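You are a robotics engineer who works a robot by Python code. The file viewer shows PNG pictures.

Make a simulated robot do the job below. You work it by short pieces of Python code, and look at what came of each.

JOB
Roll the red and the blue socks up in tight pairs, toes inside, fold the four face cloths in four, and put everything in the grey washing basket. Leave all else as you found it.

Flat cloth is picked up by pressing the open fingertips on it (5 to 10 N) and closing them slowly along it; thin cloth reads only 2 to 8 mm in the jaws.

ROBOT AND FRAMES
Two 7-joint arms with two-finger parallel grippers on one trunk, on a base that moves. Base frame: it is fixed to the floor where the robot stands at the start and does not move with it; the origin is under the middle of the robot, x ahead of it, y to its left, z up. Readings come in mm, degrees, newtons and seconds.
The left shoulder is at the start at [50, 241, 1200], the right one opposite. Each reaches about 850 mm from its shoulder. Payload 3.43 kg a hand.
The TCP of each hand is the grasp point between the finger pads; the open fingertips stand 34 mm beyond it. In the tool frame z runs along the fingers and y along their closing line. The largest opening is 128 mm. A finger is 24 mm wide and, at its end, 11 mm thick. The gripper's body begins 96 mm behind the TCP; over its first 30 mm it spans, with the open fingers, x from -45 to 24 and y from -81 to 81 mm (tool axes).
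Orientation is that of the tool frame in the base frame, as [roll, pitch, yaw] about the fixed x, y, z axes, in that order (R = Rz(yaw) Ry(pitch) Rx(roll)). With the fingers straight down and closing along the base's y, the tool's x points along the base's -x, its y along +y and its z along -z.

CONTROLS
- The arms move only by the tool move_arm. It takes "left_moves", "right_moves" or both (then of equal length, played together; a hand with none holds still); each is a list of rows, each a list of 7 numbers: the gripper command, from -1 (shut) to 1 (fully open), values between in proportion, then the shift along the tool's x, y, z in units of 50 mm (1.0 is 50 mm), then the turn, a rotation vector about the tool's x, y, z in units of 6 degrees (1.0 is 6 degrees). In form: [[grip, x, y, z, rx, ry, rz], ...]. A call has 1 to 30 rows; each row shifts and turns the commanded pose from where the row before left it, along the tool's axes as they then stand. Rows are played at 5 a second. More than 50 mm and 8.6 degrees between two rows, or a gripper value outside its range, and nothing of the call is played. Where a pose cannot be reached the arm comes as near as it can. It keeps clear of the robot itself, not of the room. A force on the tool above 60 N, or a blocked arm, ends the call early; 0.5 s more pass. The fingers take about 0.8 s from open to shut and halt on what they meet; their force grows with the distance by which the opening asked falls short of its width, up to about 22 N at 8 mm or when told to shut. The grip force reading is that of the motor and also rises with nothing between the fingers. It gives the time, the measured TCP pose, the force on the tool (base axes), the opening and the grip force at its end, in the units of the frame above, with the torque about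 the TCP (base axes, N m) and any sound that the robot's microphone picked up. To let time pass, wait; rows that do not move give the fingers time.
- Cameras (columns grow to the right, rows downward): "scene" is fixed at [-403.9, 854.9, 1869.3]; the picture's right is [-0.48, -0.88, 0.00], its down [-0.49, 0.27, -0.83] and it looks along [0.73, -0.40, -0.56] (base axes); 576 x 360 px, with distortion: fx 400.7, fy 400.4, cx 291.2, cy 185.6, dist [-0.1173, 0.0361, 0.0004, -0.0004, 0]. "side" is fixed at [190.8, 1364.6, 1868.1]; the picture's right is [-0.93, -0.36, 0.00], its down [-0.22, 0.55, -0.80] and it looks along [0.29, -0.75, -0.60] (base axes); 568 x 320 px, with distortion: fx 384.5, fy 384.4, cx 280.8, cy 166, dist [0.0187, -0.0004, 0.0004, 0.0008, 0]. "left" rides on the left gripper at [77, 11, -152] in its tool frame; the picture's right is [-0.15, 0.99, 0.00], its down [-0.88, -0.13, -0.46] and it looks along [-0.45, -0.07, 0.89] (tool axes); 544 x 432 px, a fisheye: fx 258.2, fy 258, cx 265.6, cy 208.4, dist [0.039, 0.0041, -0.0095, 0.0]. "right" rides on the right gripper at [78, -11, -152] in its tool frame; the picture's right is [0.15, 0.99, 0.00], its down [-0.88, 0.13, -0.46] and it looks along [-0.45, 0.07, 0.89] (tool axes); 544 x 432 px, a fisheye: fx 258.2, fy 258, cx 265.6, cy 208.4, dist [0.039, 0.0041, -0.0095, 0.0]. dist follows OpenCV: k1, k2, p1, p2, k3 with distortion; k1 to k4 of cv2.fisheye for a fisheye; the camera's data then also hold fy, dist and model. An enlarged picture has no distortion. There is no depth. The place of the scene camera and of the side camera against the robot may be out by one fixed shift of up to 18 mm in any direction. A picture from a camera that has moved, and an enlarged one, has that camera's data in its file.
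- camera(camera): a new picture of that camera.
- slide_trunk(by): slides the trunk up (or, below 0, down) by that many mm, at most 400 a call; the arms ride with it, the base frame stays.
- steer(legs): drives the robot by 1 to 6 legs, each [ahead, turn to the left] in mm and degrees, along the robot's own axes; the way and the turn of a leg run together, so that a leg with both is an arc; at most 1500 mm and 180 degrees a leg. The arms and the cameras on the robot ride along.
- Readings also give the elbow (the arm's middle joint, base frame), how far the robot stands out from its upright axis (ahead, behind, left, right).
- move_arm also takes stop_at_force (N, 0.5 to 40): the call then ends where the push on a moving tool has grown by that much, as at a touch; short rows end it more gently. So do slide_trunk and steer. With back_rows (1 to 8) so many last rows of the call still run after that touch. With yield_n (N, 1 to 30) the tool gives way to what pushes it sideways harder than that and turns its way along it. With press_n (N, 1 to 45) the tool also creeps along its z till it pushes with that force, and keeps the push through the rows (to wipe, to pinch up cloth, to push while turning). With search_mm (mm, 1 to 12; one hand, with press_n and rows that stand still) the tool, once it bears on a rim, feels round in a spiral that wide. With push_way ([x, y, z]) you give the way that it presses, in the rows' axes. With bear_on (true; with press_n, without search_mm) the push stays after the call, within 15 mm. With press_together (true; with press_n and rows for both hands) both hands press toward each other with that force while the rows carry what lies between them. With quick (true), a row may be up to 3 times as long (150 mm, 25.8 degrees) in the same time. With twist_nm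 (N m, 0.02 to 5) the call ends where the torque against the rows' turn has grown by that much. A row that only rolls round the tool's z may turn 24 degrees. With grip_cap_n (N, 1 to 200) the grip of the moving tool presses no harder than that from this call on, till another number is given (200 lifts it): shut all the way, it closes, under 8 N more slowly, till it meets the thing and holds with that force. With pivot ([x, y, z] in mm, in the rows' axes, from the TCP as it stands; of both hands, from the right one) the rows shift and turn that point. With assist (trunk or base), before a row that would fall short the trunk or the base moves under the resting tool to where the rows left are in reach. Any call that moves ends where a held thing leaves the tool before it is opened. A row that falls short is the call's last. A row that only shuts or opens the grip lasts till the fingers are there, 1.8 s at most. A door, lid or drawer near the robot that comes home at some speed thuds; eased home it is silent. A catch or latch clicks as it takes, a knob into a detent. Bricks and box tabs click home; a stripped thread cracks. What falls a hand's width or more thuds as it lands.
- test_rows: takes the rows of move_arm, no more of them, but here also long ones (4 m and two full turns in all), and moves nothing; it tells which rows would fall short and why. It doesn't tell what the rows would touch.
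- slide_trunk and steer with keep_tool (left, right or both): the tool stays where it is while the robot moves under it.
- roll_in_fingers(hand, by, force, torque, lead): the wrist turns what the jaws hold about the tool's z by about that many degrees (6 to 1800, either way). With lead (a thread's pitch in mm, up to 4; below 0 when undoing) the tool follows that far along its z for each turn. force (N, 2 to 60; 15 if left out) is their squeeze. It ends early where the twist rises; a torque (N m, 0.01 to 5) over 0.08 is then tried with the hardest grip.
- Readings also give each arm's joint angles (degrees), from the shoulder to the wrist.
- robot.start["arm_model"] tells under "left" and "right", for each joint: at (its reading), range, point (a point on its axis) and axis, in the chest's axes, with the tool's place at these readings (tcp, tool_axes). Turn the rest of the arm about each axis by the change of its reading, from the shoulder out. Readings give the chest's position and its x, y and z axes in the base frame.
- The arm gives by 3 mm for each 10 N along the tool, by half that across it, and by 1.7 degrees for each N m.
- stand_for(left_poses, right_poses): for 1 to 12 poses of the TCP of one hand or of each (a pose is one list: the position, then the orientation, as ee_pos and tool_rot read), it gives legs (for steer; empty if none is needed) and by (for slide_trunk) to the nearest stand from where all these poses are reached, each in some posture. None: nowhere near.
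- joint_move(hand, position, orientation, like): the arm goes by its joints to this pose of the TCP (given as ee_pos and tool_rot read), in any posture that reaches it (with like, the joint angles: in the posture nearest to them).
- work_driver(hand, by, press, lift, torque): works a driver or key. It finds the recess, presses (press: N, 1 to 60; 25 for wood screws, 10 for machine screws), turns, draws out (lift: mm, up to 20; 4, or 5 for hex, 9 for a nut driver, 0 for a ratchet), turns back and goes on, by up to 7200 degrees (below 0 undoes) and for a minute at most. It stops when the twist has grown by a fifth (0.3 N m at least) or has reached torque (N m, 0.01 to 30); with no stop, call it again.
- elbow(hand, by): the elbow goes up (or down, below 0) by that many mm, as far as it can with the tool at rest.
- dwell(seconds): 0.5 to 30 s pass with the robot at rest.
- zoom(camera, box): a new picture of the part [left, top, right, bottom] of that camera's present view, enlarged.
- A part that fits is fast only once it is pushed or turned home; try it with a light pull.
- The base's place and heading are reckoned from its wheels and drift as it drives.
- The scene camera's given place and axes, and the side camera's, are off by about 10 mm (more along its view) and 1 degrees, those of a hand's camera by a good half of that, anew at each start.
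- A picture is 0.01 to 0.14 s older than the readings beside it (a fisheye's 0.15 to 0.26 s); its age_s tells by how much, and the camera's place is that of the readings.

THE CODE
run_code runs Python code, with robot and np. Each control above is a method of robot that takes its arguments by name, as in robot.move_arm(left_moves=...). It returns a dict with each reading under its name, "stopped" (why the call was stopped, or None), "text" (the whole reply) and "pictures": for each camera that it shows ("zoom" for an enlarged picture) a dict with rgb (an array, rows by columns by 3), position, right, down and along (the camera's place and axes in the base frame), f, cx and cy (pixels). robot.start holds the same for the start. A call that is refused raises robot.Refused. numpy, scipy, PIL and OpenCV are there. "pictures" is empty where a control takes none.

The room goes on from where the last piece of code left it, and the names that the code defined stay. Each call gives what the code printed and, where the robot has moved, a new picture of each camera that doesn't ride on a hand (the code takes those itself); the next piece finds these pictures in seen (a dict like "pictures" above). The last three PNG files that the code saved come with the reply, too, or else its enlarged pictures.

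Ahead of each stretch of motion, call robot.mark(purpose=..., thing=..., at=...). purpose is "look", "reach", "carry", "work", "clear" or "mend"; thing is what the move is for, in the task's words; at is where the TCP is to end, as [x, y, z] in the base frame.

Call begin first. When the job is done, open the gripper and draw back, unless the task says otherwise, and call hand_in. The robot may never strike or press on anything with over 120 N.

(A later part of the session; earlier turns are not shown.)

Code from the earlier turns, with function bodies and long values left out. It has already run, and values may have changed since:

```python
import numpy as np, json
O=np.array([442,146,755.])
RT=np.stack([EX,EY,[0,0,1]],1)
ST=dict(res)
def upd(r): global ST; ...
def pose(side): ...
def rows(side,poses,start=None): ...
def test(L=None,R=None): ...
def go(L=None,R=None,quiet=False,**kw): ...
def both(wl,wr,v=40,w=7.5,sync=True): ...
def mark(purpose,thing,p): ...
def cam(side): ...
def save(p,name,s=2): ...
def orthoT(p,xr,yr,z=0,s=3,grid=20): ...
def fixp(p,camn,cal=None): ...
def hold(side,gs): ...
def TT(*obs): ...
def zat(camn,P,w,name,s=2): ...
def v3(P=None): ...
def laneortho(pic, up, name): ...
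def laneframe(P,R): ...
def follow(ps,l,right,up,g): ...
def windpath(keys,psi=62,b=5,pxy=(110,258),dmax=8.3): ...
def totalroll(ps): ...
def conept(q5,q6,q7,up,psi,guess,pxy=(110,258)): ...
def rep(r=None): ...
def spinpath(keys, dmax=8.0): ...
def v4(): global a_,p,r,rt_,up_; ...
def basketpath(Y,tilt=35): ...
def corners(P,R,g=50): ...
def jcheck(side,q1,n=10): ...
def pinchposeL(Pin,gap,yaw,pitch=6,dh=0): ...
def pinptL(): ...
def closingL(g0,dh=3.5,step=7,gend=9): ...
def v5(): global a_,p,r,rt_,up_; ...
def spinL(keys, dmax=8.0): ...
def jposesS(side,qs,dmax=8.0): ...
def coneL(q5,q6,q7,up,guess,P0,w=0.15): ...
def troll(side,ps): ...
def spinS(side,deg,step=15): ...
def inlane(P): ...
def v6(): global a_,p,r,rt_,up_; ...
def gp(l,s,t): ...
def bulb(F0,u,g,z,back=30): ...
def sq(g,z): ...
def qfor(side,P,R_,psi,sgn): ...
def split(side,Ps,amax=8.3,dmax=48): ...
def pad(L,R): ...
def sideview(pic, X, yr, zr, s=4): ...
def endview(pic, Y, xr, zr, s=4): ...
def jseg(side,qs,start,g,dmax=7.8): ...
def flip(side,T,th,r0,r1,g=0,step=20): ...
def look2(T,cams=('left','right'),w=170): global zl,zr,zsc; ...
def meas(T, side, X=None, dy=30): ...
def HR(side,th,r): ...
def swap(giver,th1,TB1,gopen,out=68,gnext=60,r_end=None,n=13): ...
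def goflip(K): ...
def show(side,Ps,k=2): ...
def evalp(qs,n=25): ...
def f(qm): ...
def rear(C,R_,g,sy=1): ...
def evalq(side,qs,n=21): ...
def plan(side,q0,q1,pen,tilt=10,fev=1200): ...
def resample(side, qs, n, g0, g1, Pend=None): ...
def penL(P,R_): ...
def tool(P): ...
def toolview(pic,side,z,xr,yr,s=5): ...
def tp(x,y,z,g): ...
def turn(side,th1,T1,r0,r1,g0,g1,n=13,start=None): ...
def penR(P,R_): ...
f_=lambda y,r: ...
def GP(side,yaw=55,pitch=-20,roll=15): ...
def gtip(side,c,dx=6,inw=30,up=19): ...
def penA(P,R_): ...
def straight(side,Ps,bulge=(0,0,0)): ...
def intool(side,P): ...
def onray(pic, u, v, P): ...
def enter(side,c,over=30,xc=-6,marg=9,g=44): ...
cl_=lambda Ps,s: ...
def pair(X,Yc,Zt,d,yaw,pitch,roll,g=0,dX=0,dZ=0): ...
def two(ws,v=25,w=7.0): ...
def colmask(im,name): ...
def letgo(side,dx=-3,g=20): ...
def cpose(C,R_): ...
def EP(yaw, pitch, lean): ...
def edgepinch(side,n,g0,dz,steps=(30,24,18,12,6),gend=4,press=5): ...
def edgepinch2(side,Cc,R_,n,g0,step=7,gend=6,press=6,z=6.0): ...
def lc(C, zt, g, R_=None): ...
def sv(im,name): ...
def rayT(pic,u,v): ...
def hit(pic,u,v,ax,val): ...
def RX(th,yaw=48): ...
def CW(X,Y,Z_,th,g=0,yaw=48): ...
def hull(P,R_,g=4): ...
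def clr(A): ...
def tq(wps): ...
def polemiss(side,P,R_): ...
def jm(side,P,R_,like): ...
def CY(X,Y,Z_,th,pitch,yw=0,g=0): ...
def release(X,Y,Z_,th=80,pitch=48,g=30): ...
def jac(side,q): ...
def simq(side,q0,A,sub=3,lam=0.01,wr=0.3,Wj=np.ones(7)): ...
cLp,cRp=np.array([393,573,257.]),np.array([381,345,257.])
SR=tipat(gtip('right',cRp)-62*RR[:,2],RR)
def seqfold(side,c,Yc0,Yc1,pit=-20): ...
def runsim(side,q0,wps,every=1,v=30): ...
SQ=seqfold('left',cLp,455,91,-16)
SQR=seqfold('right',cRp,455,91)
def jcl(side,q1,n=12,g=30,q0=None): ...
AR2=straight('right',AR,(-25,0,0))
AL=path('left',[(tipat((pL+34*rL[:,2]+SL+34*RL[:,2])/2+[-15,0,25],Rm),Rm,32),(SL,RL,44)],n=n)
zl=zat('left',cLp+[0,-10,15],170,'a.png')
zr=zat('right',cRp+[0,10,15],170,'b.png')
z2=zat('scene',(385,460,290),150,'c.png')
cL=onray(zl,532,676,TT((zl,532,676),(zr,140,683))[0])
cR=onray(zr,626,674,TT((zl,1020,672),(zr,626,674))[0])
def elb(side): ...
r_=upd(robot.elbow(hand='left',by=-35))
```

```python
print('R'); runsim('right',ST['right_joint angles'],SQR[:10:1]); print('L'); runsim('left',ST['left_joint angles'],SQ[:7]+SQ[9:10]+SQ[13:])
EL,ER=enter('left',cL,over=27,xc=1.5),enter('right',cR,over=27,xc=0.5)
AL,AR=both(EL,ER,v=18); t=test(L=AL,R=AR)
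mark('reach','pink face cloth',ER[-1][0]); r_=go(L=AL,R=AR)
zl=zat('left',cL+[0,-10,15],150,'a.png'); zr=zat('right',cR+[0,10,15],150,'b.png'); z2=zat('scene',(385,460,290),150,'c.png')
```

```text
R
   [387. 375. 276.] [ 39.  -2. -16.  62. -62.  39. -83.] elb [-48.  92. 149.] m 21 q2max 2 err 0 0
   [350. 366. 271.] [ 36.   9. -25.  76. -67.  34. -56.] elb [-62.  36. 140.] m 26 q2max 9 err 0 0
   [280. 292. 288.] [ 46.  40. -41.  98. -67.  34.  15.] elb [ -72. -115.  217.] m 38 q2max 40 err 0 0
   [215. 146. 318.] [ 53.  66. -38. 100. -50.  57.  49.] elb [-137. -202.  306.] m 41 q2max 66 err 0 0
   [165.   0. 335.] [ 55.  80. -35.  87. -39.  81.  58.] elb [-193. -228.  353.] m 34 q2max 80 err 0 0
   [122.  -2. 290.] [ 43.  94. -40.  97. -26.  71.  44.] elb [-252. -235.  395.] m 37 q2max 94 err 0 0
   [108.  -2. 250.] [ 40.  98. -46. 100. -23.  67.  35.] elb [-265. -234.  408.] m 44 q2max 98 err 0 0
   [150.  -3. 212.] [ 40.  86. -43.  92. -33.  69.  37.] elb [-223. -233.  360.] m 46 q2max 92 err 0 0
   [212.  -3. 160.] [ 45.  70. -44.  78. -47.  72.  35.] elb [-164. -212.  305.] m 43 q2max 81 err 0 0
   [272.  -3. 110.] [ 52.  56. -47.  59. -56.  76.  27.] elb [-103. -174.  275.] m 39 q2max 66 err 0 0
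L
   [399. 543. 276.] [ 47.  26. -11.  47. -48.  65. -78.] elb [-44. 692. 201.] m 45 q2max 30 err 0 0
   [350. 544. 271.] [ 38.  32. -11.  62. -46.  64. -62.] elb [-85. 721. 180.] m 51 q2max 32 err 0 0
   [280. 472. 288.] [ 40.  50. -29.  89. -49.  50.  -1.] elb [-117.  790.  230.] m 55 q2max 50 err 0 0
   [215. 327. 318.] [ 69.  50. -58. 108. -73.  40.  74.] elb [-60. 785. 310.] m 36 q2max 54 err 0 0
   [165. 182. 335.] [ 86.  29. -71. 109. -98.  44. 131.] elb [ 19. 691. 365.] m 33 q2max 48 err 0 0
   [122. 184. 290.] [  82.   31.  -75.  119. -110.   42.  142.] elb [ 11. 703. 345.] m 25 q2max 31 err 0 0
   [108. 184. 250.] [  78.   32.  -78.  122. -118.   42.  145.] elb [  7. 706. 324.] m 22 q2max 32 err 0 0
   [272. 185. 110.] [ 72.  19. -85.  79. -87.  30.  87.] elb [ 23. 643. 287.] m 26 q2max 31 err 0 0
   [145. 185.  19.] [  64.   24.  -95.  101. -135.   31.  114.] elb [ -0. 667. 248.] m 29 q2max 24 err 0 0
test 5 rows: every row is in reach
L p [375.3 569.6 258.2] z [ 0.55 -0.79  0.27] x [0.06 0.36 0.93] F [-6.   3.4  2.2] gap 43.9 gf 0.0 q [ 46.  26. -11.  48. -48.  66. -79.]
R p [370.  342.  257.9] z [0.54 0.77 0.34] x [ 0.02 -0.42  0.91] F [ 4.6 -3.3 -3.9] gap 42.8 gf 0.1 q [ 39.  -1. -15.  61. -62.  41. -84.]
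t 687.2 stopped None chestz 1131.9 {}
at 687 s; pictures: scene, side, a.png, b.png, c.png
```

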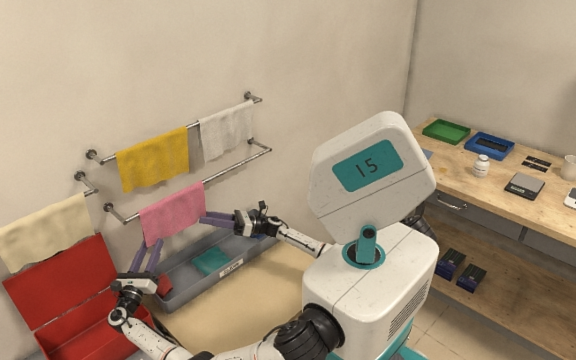

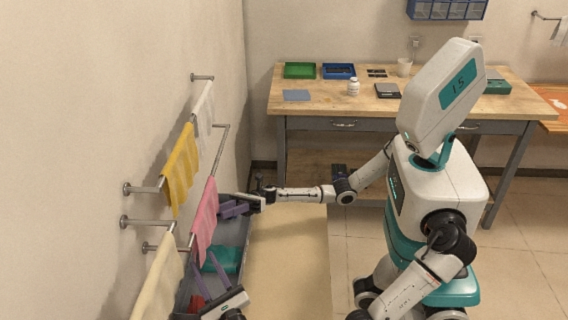

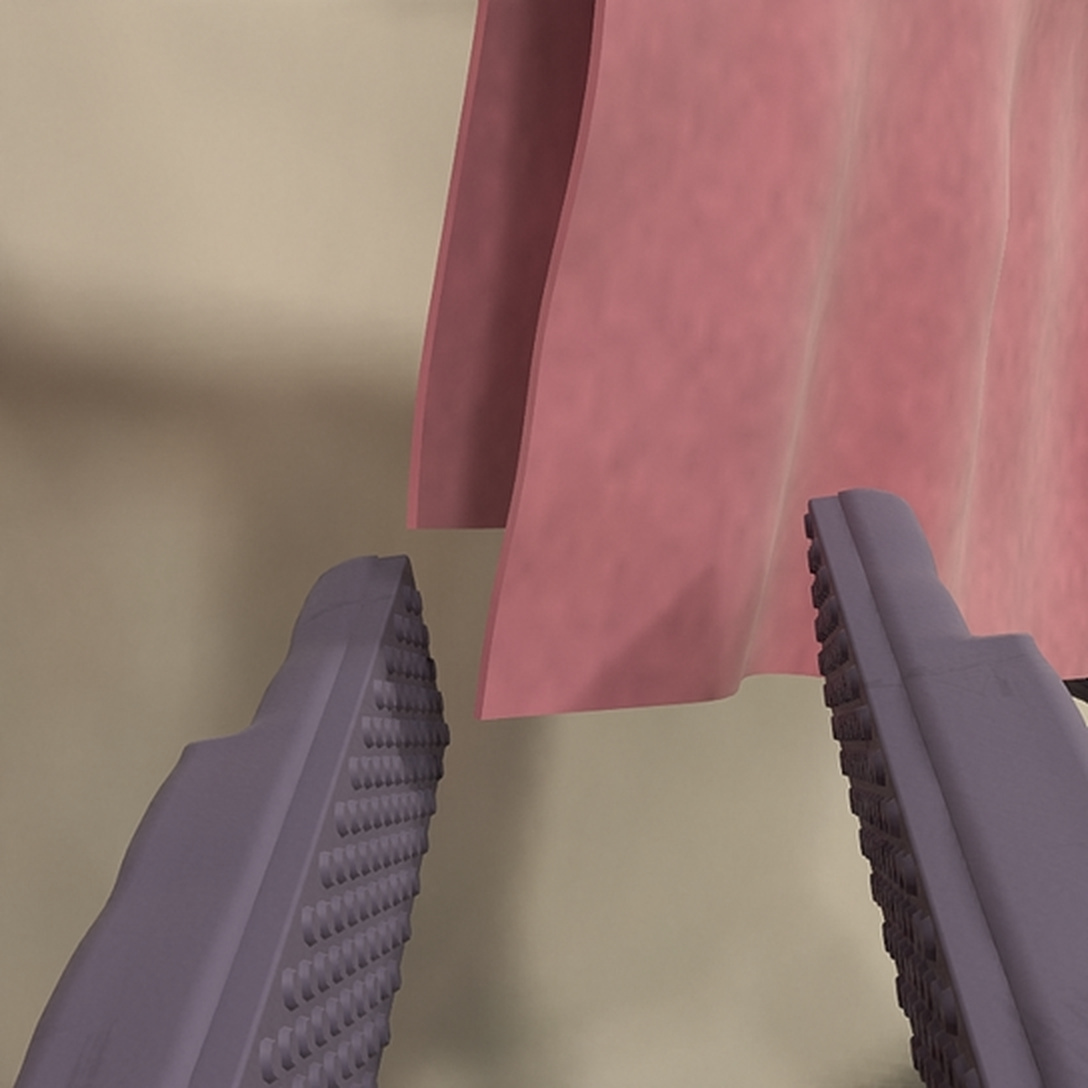

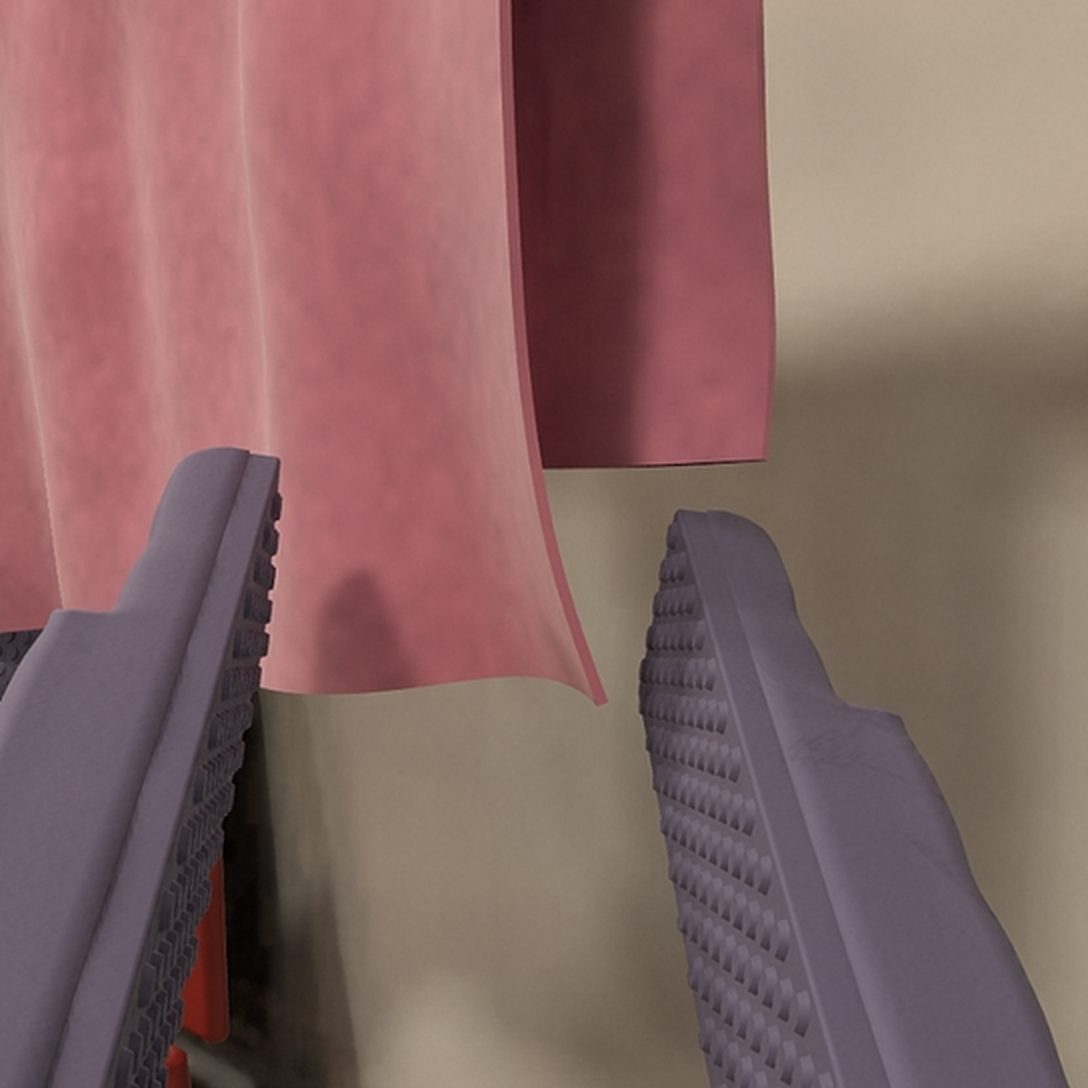

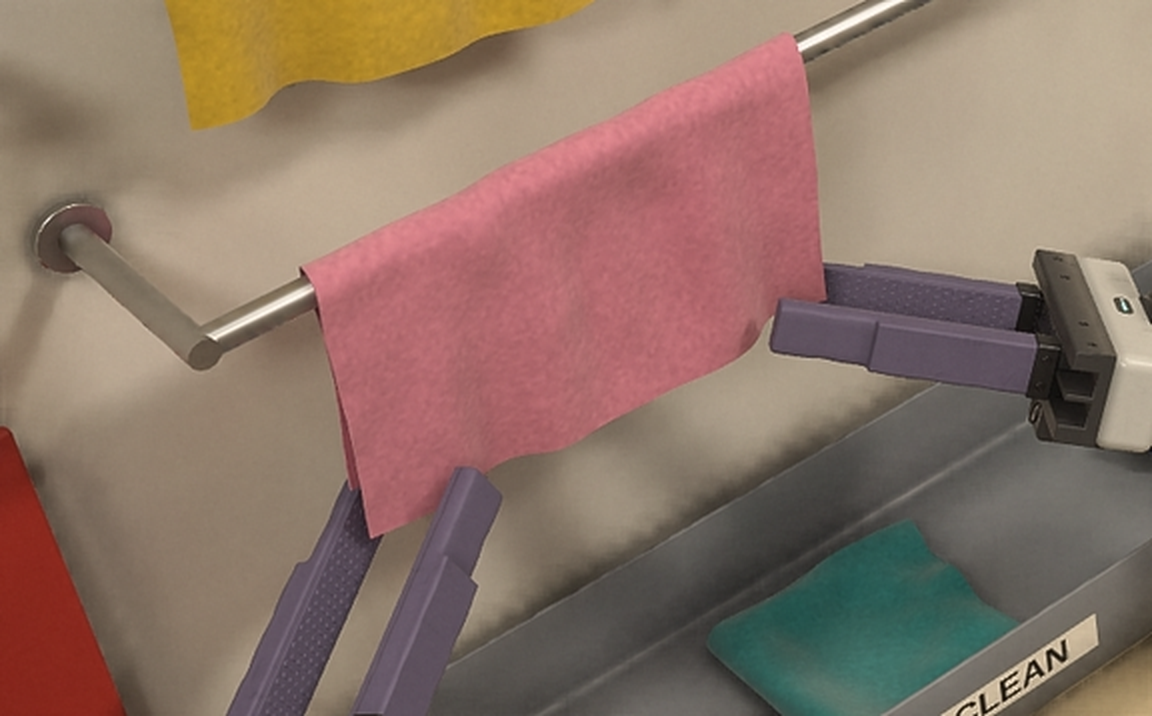

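```python
r_=go(L=hold('left',[24,0,0,0]),R=hold('right',[24,0,0,0]))
zl=zat('left',cL+[0,-10,15],150,'a.png'); zr=zat('right',cR+[0,10,15],150,'b.png'); z2=zat('scene',(385,460,290),150,'c.png')
for s in ('left','right'):
    p,r=pose(s); print((p+34*r[:,2]).round(1))
```

```text
L p [375.3 569.7 258.1] z [ 0.55 -0.79  0.27] x [0.06 0.36 0.93] F [-6.2  1.7  2.2] gap 2.0 gf 21.9 q [ 46.  26. -11.  48. -48.  65. -79.]
R p [369.9 341.9 257.2] z [0.54 0.77 0.34] x [ 0.02 -0.42  0.91] F [ 4.6 -2.5 -3.7] gap 2.0 gf 21.4 q [ 39.  -1. -15.  61. -62.  41. -84.]
t 688.7 stopped None chestz 1131.9 {}
[394.1 543.  267.4]
[388.3 368.1 268.8]
at 689 s; pictures: scene, side, a.png, b.png, c.png
```

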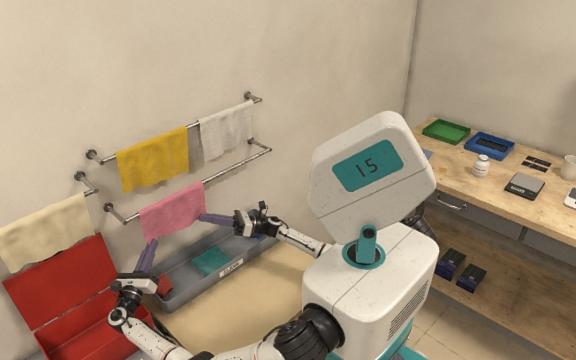

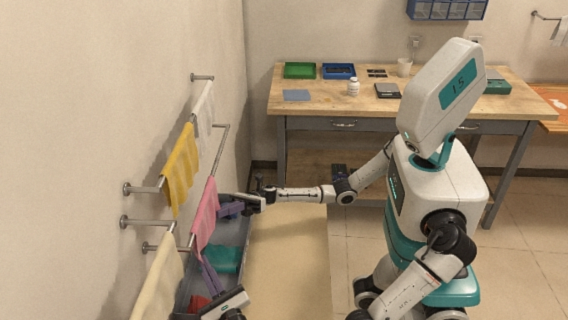

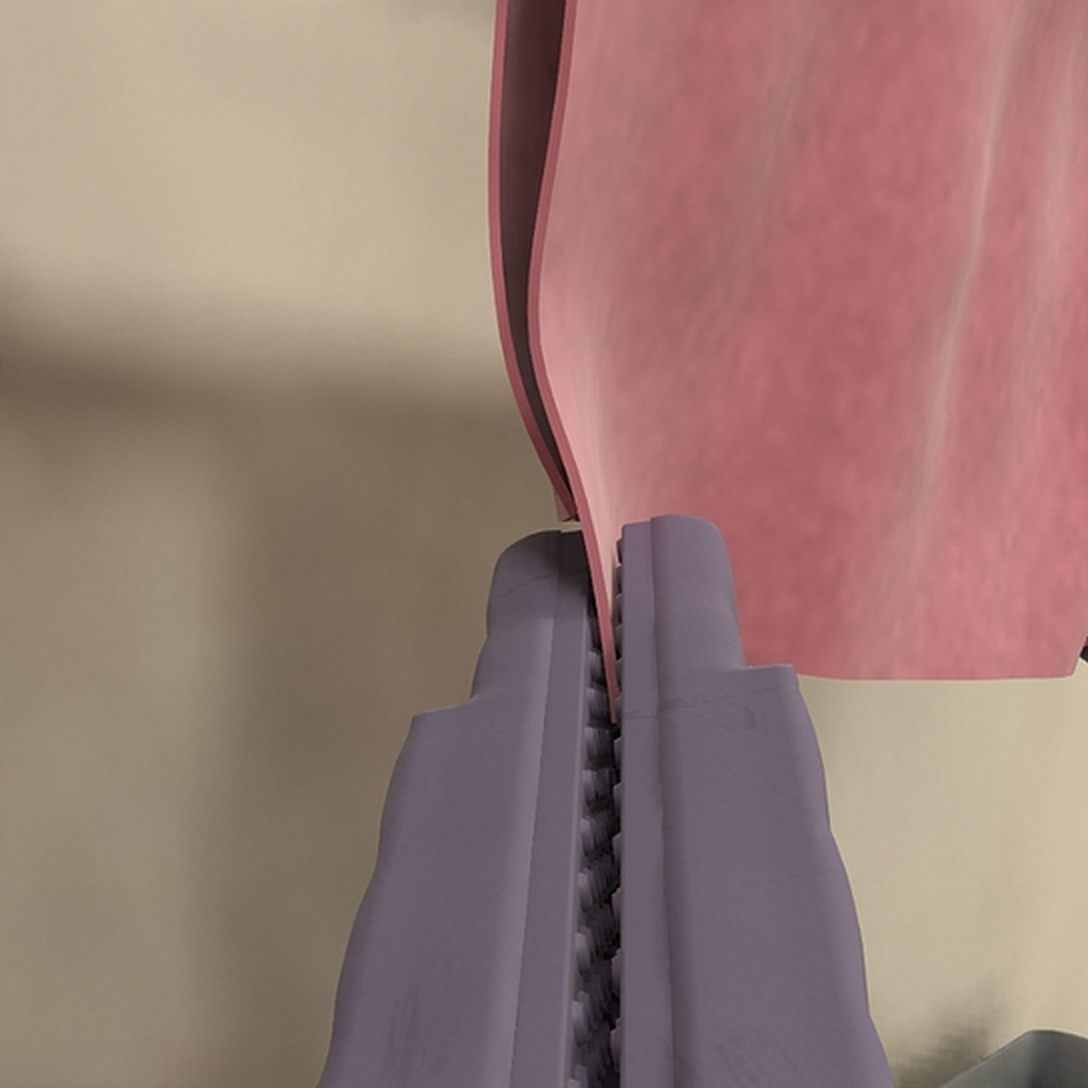

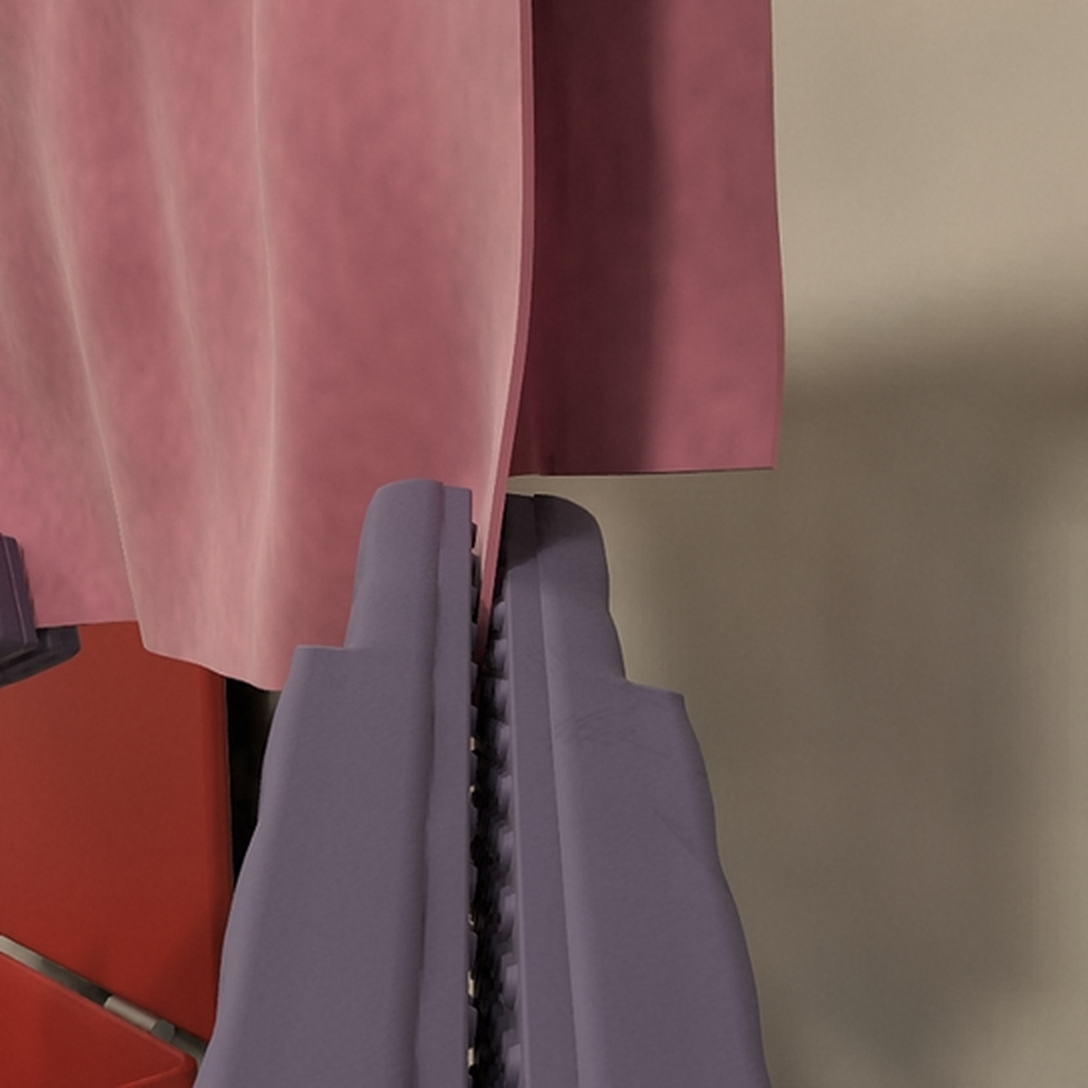

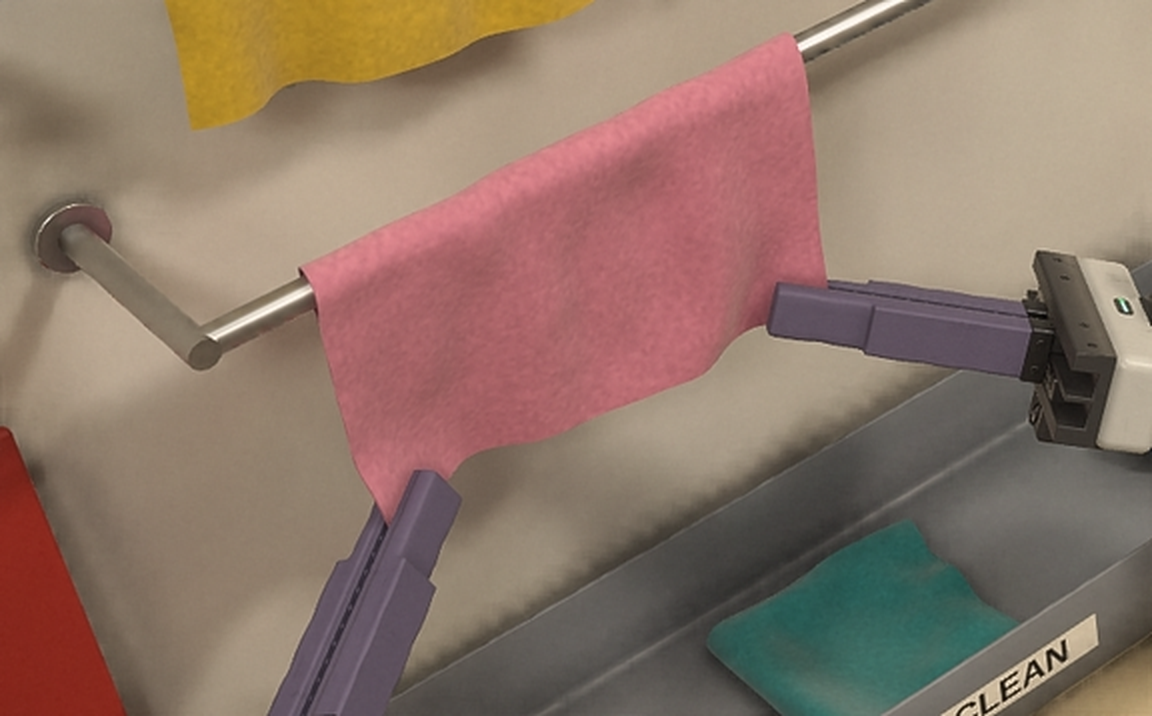

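```python
Yc=91
ws=[pair(350,453,266,178,58,-13,26),pair(280,440,286,180,65,3,65),pair(215,412,318,181,70,18,100),pair(172,365,336,182,72,26,120),pair(160,230,336,183,72,26,120),pair(150,Yc+8,326,184,72,26,120),pair(142,Yc,308,185,72,27,120)]
AL,AR=two(ws,v=23); print(len(AL))
QR=simq('right',ST['right_joint angles'],AR,sub=1); QL=simq('left',ST['left_joint angles'],AL,sub=1); print(QR[-1].round(),QR[:,1].max().round(),QL[-1].round())
t=robot.test_rows(left_moves=rows('left',AL[::2]+[AL[-1]]),right_moves=rows('right',AR[::2]+[AR[-1]]))['text']; print(t)
```

```text
31
[ 58.  88. -47.  93. -32.  75.  50.] 88.0 [  79.   29.  -68.  115. -106.   48.  135.]
every row is in reach
at 689 s; pictures: scene, side
```

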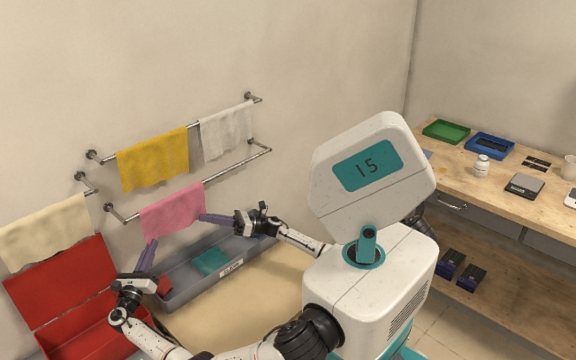

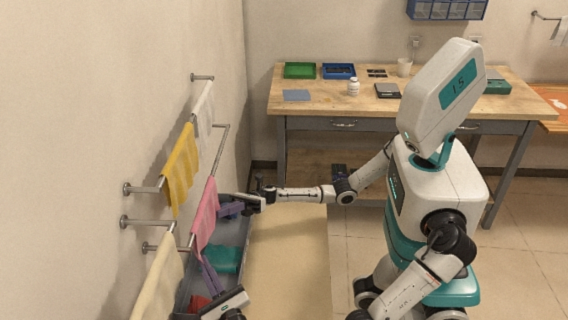

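```python
AL,AR=two(ws,v=24.5,w=7.2); print(len(AL))
mark('carry','pink face cloth',AR[-1][0]); r_=go(L=AL,R=AR)
z2=zat('scene',(142,91,180),200,'c.png'); z3=zat('side',(142,91,180),180,'a.png'); pr_=fixp(cam('right'),'right'); save(pr_,'b.png')
```

```text
29
L p [133.  211.9 323. ] z [ 0.27 -0.85 -0.45] x [ 0.75  0.48 -0.45] F [-3.   0.9  1.9] gap 2.0 gf 21.8 q [  78.   28.  -66.  114. -106.   48.  134.]
R p [134.2 -31.3 323.4] z [ 0.27  0.85 -0.45] x [ 0.76 -0.48 -0.45] F [ 3.8  0.5 -3. ] gap 2.0 gf 22.1 q [ 45.  87. -33.  92. -34.  77.  51.]
t 695.0 stopped None chestz 1131.2 {}
at 696 s; pictures: scene, side, c.png, a.png, b.png
```

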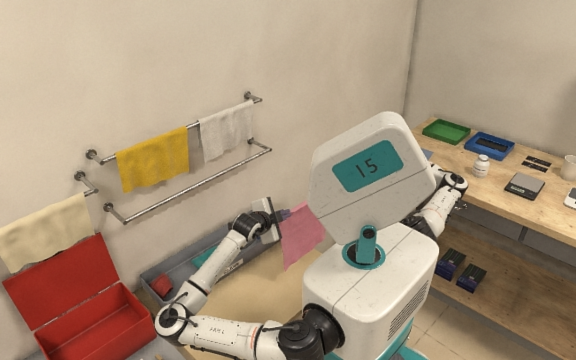

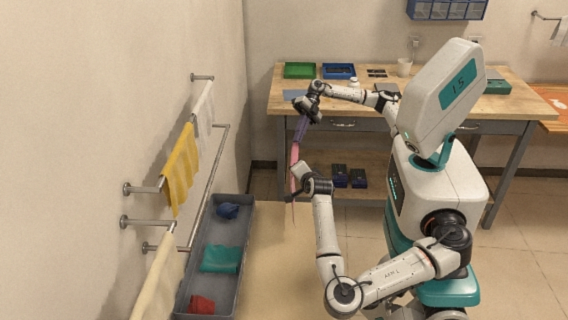

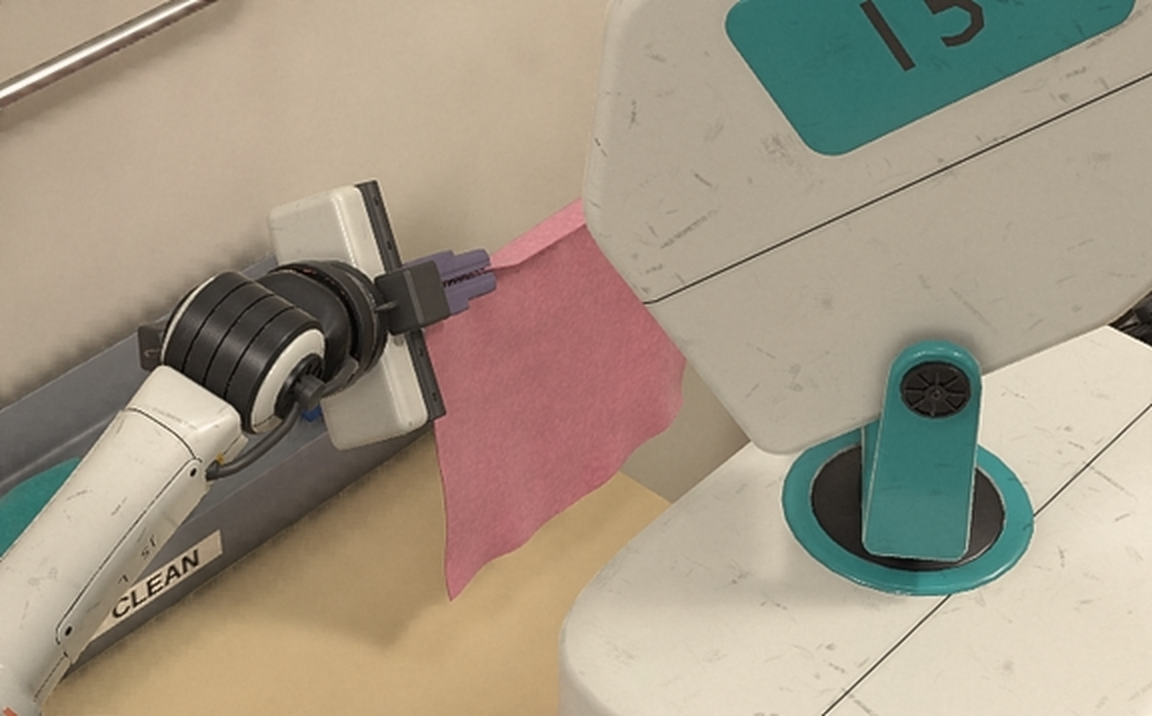

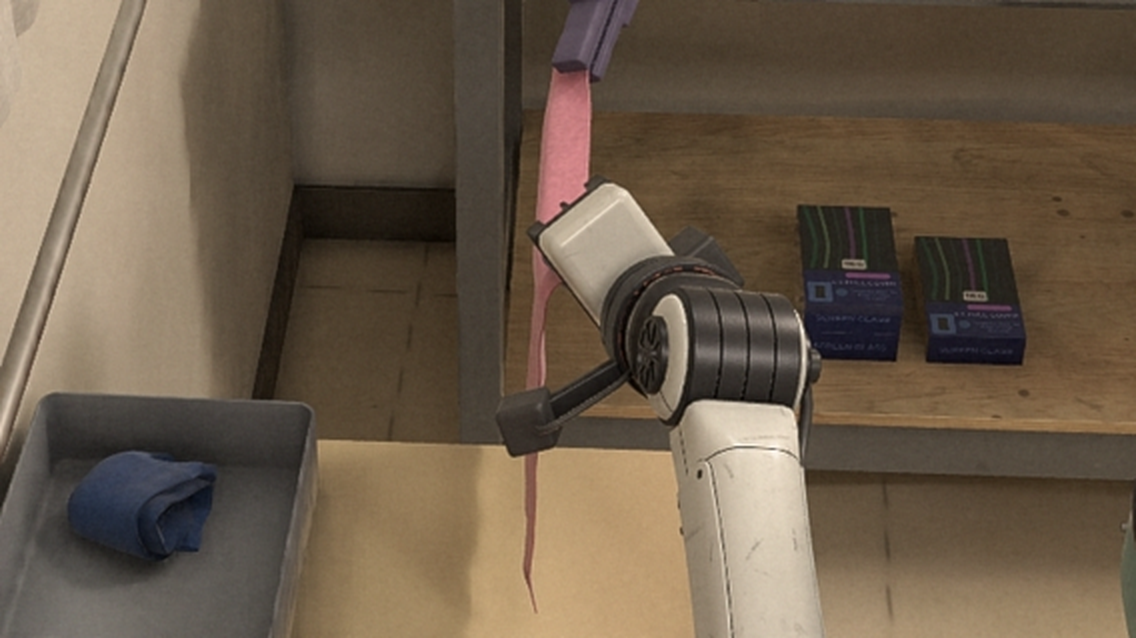

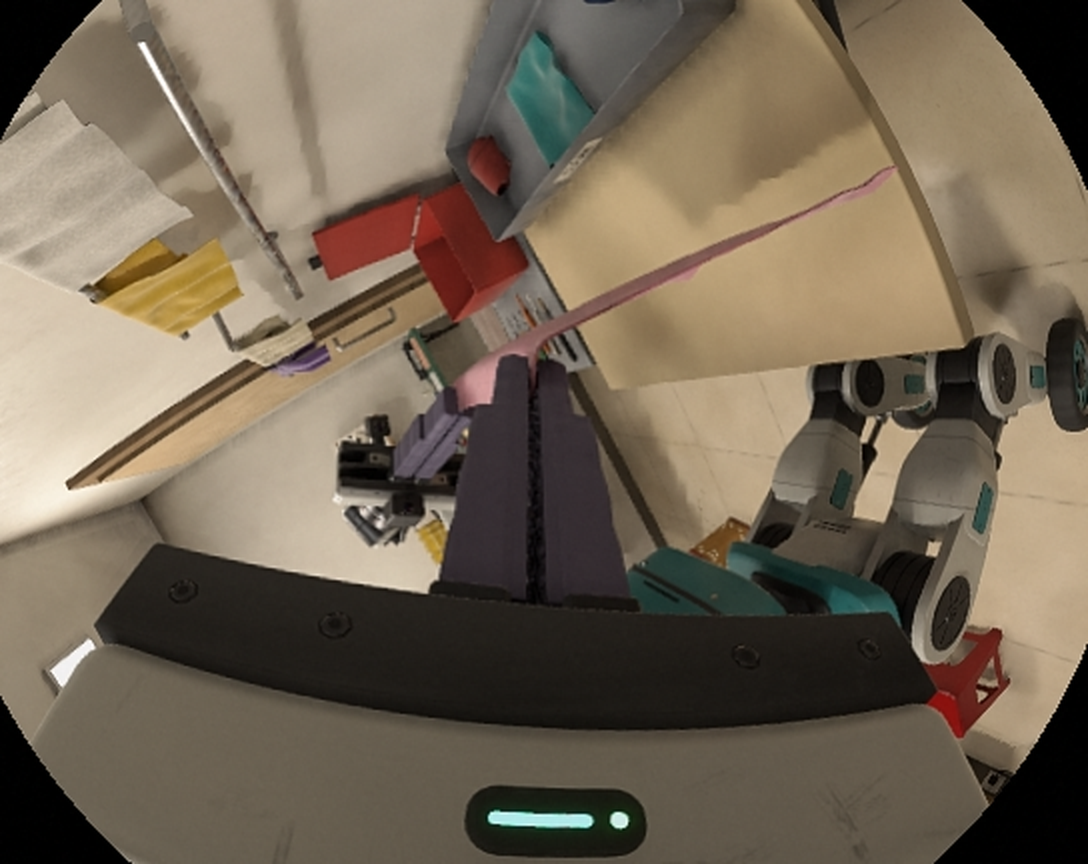

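```python
print('left low',TT((z2,451,600),(z3,536,613)))
zl=zat('left',(158,90,62),200,'a.png'); zr=zat('right',(158,90,62),230,'b.png')
```

```text
left low (array([156.2, 196.7,  32. ]), [0.6, 0.6])
at 696 s; pictures: a.png, b.png
```

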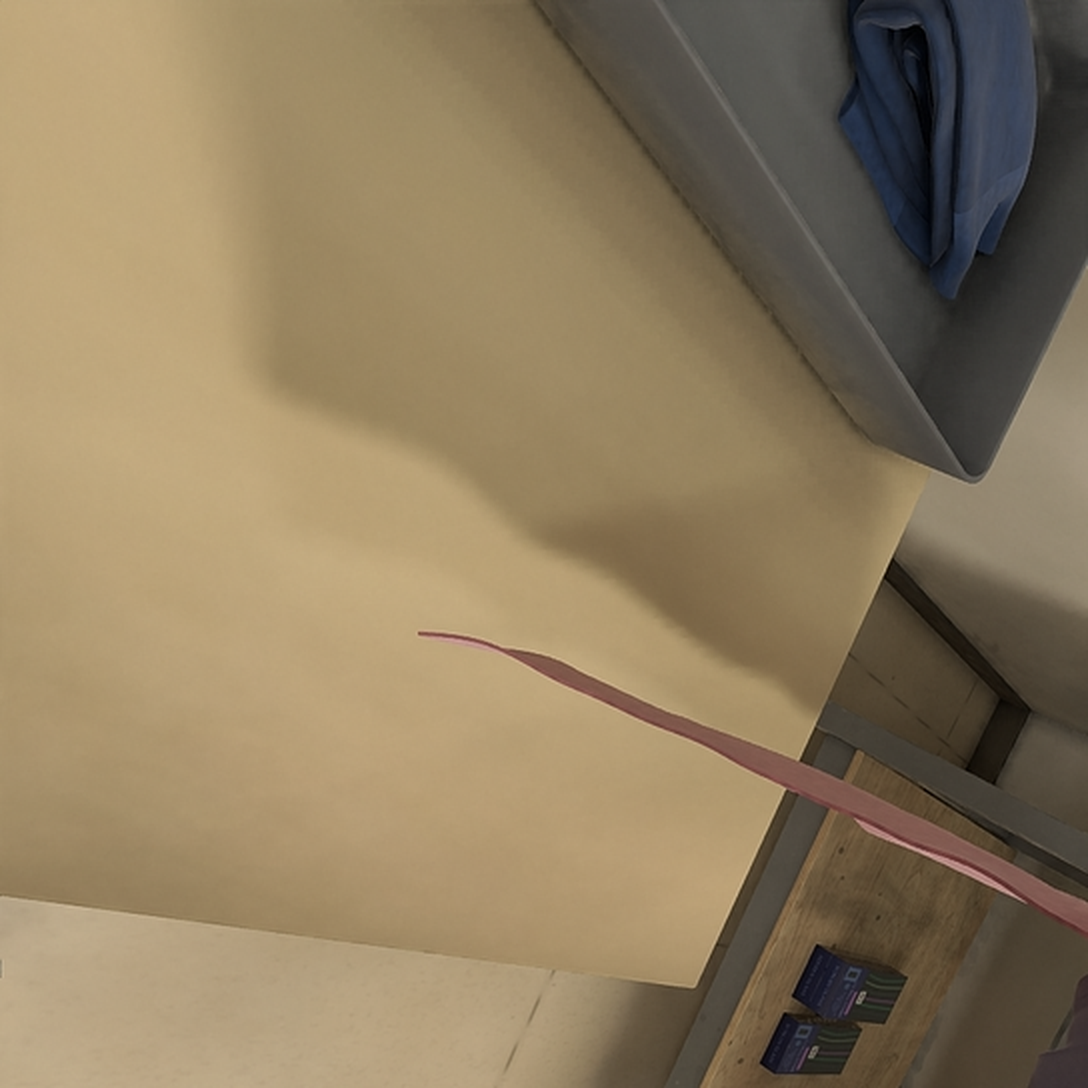

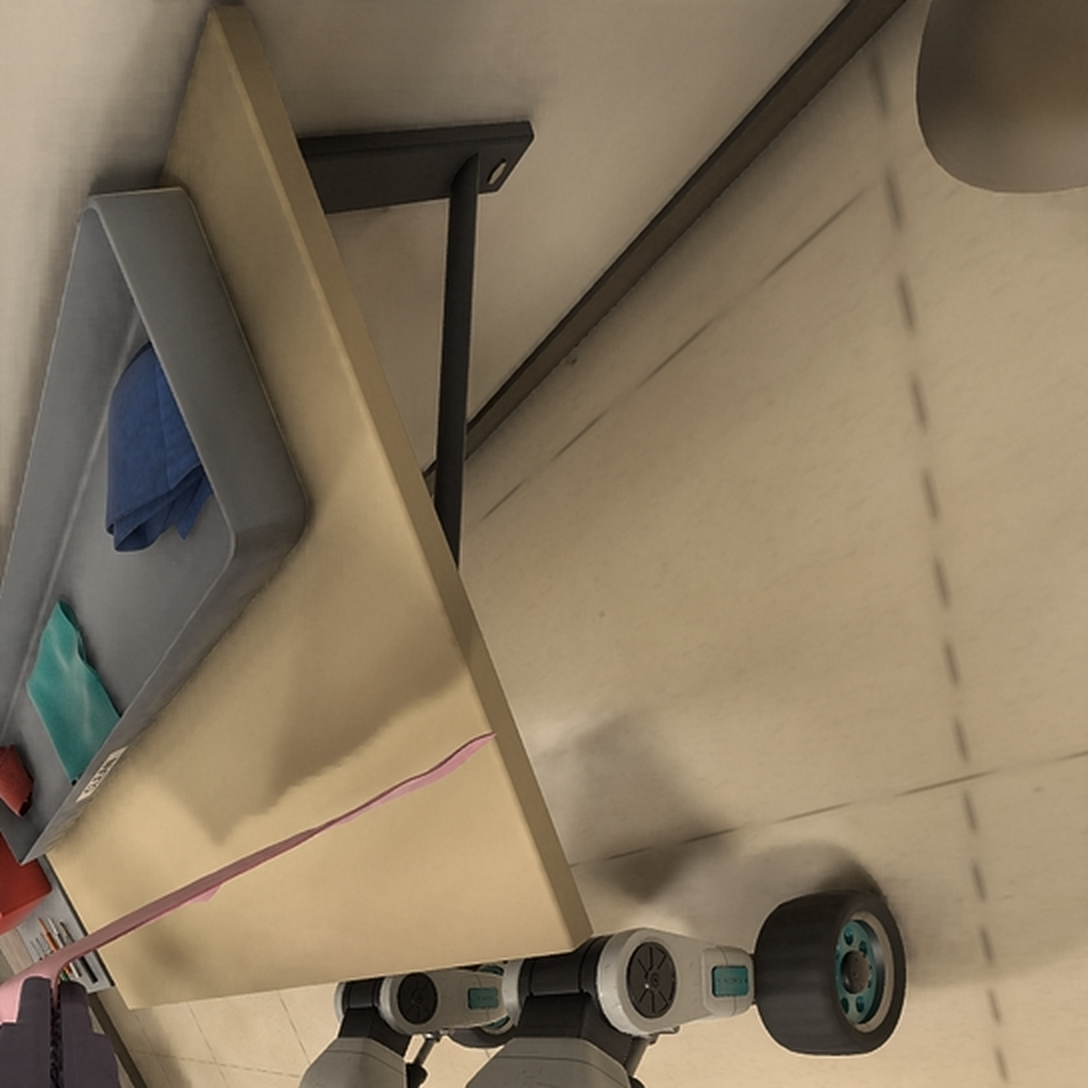

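```python
print('left low',TT((zl,419,634),(zr,211,897)),TT((zl,419,634),(z2,451,600)))
print('right low',TT((zl,857,822),(zr,494,735)))
print([hit(zl,419,634,1,y) for y in (205,213,220)],[hit(zr,494,735,1,y) for y in (-25,-32,-40)])
```

```text
left low (array([135.6, 206.1,  59.2]), [1.0, 1.0]) (array([135.4, 212.6,  62.5]), [4.1, 4.1])
right low (array([147.4, -21.2,  43. ]), [1.7, 1.7])
[array([134.4, 205. ,  57.2]), array([135.3, 213. ,  71.9]), array([136. , 220. ,  84.7])] [array([149.4, -25. ,  50.3]), array([149.9, -32. ,  63.6]), array([150.5, -40. ,  78.7])]
at 696 s; pictures: none, as the robot has not moved
```

```python
ws=[pair(130,Yc,285,186,72,27,120),pair(124,Yc,259,187,72,28,120),pair(165,Yc,221,188,72,29,118),pair(227,Yc,169,188,71,31,114),pair(286,Yc,119,188,70,33,110)]
AL,AR=two(ws,v=19); t=test(L=AL,R=AR)
QR=simq('right',ST['right_joint angles'],AR,sub=1); print(QR[-1].round(),QR[:,1].max().round())
for A_ in (AL,AR):
    c=hull(*A_[-1][:2]); print(c[c[:,0]>300,2].min().round())
if 'every row' in t:
    mark('work','pink face cloth',AR[-1][0]); r_=go(L=AL,R=AR)
    pl_=fixp(cam('left'),'left'); pr_=fixp(cam('right'),'right')
    sv(orthoT(pl_,(90,330),(-70,260),z=5,s=3),'a.png'); sv(orthoT(pr_,(90,330),(-70,260),z=5,s=3),'b.png'); z3=zat('side',(210,91,40),130,'c.png')
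```

```text
test 15 rows: every row is in reach
[ 54.  53. -44.  54. -60.  79.  28.] 94.0
126.0
126.0
L p [275.7 212.6 136.9] z [ 0.29 -0.79 -0.55] x [ 0.82  0.5  -0.28] F [-3.4 -2.7  0.2] gap 2.0 gf 21.8 q [ 67.  17. -75.  75. -92.  38.  84.]
R p [276.2 -29.8 136.8] z [ 0.28  0.79 -0.55] x [ 0.82 -0.5  -0.29] F [ 2.3  2.4 -2. ] gap 2.0 gf 21.8 q [ 55.  53. -45.  54. -60.  79.  28.]
t 699.2 stopped None chestz 1131.7 {}
at 699 s; pictures: scene, side, a.png, b.png, c.png
```

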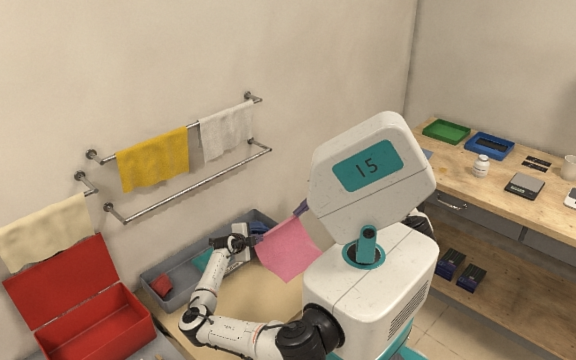

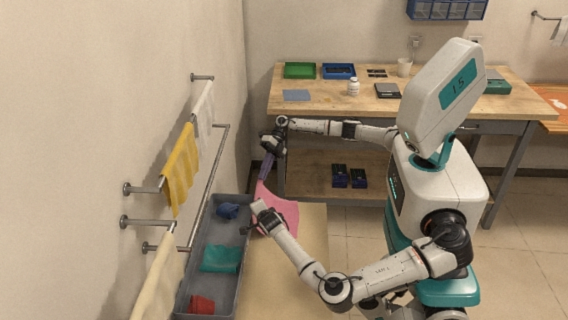

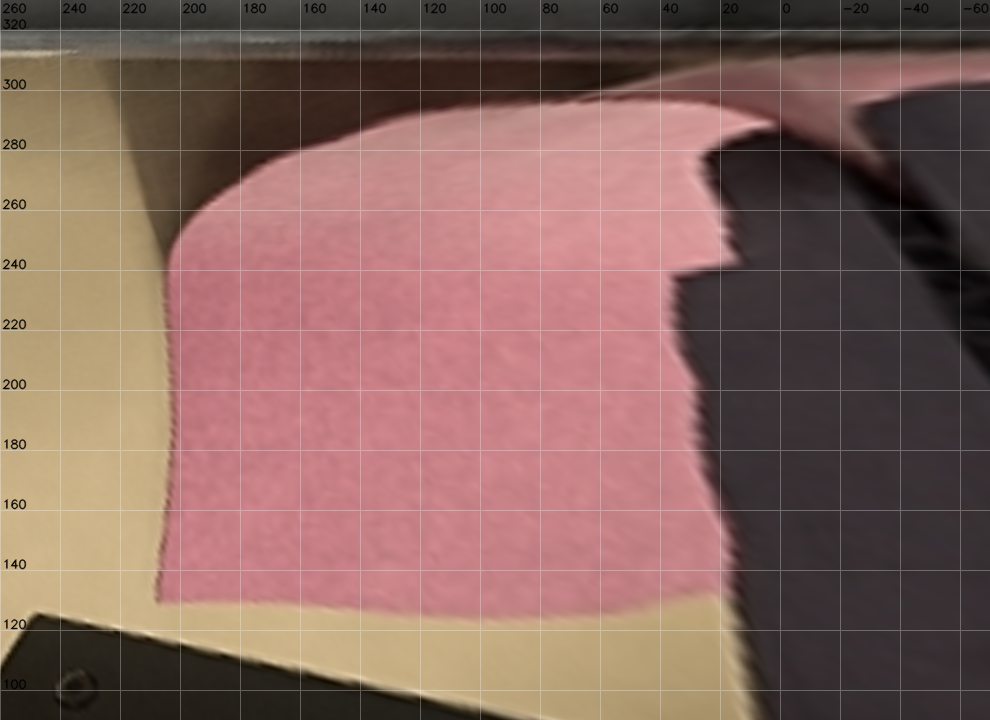

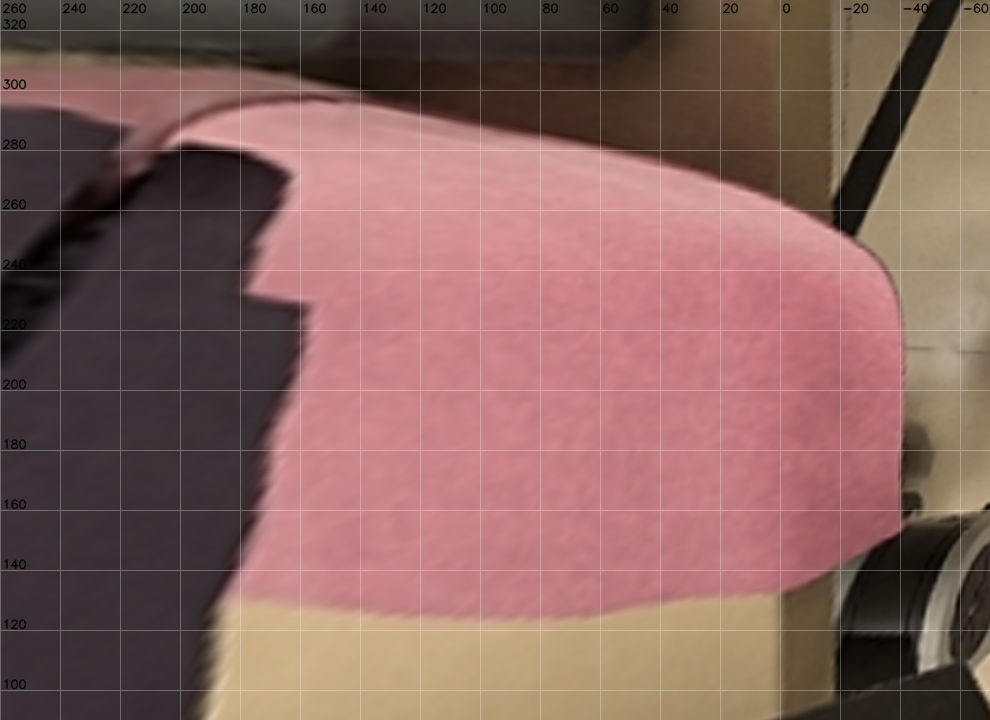

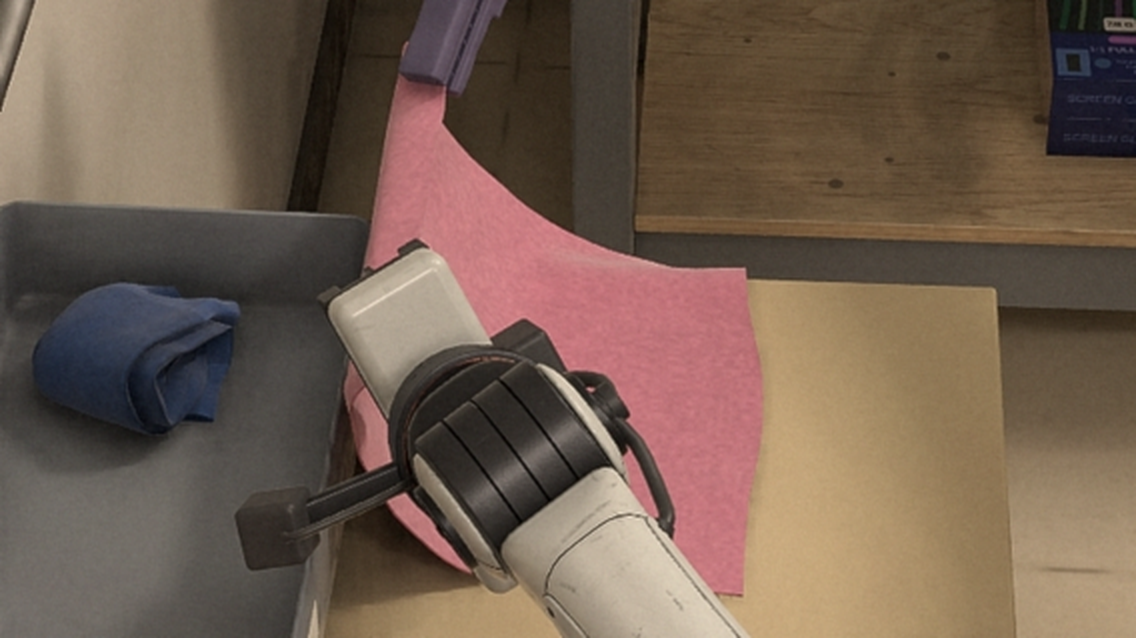

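```python
Yc=86.5
ws=[pair(255,Yc+3,105,188,70,34,105),pair(208,Yc+1,80,188,69,36,98),pair(172,Yc,49,188,68,38,92),pair(149,Yc,19,188,68,39,90,dX=2)]
AL,AR=two(ws,v=17); t=test(L=AL,R=AR)
if 'every row' in t:
    mark('work','pink face cloth',AR[-1][0]); r_=go(L=AL,R=AR)
    pl_=fixp(cam('left'),'left'); pr_=fixp(cam('right'),'right')
    sv(orthoT(pl_,(90,330),(-70,260),z=9,s=3),'a.png'); sv(orthoT(pr_,(90,330),(-70,260),z=9,s=3),'b.png'); z2=zat('scene',(190,120,10),110,'c.png')
```

```text
test 12 rows: every row is in reach
L p [140.3 205.7  41.8] z [ 0.29 -0.73 -0.63] x [ 0.93  0.37 -0.01] F [-2.9 -2.8  2. ] gap 2.0 gf 21.8 q [  58.   23.  -87.  100. -132.   35.  105.]
R p [137.3 -32.9  40. ] z [ 0.3   0.72 -0.63] x [ 0.93 -0.38  0.  ] F [ 3.7  3.  -2.9] gap 2.0 gf 22.3 q [ 19.  75. -40.  88. -48.  54.   2.]
t 702.2 stopped None chestz 1131.1 {}
at 702 s; pictures: scene, side, a.png, b.png, c.png
```

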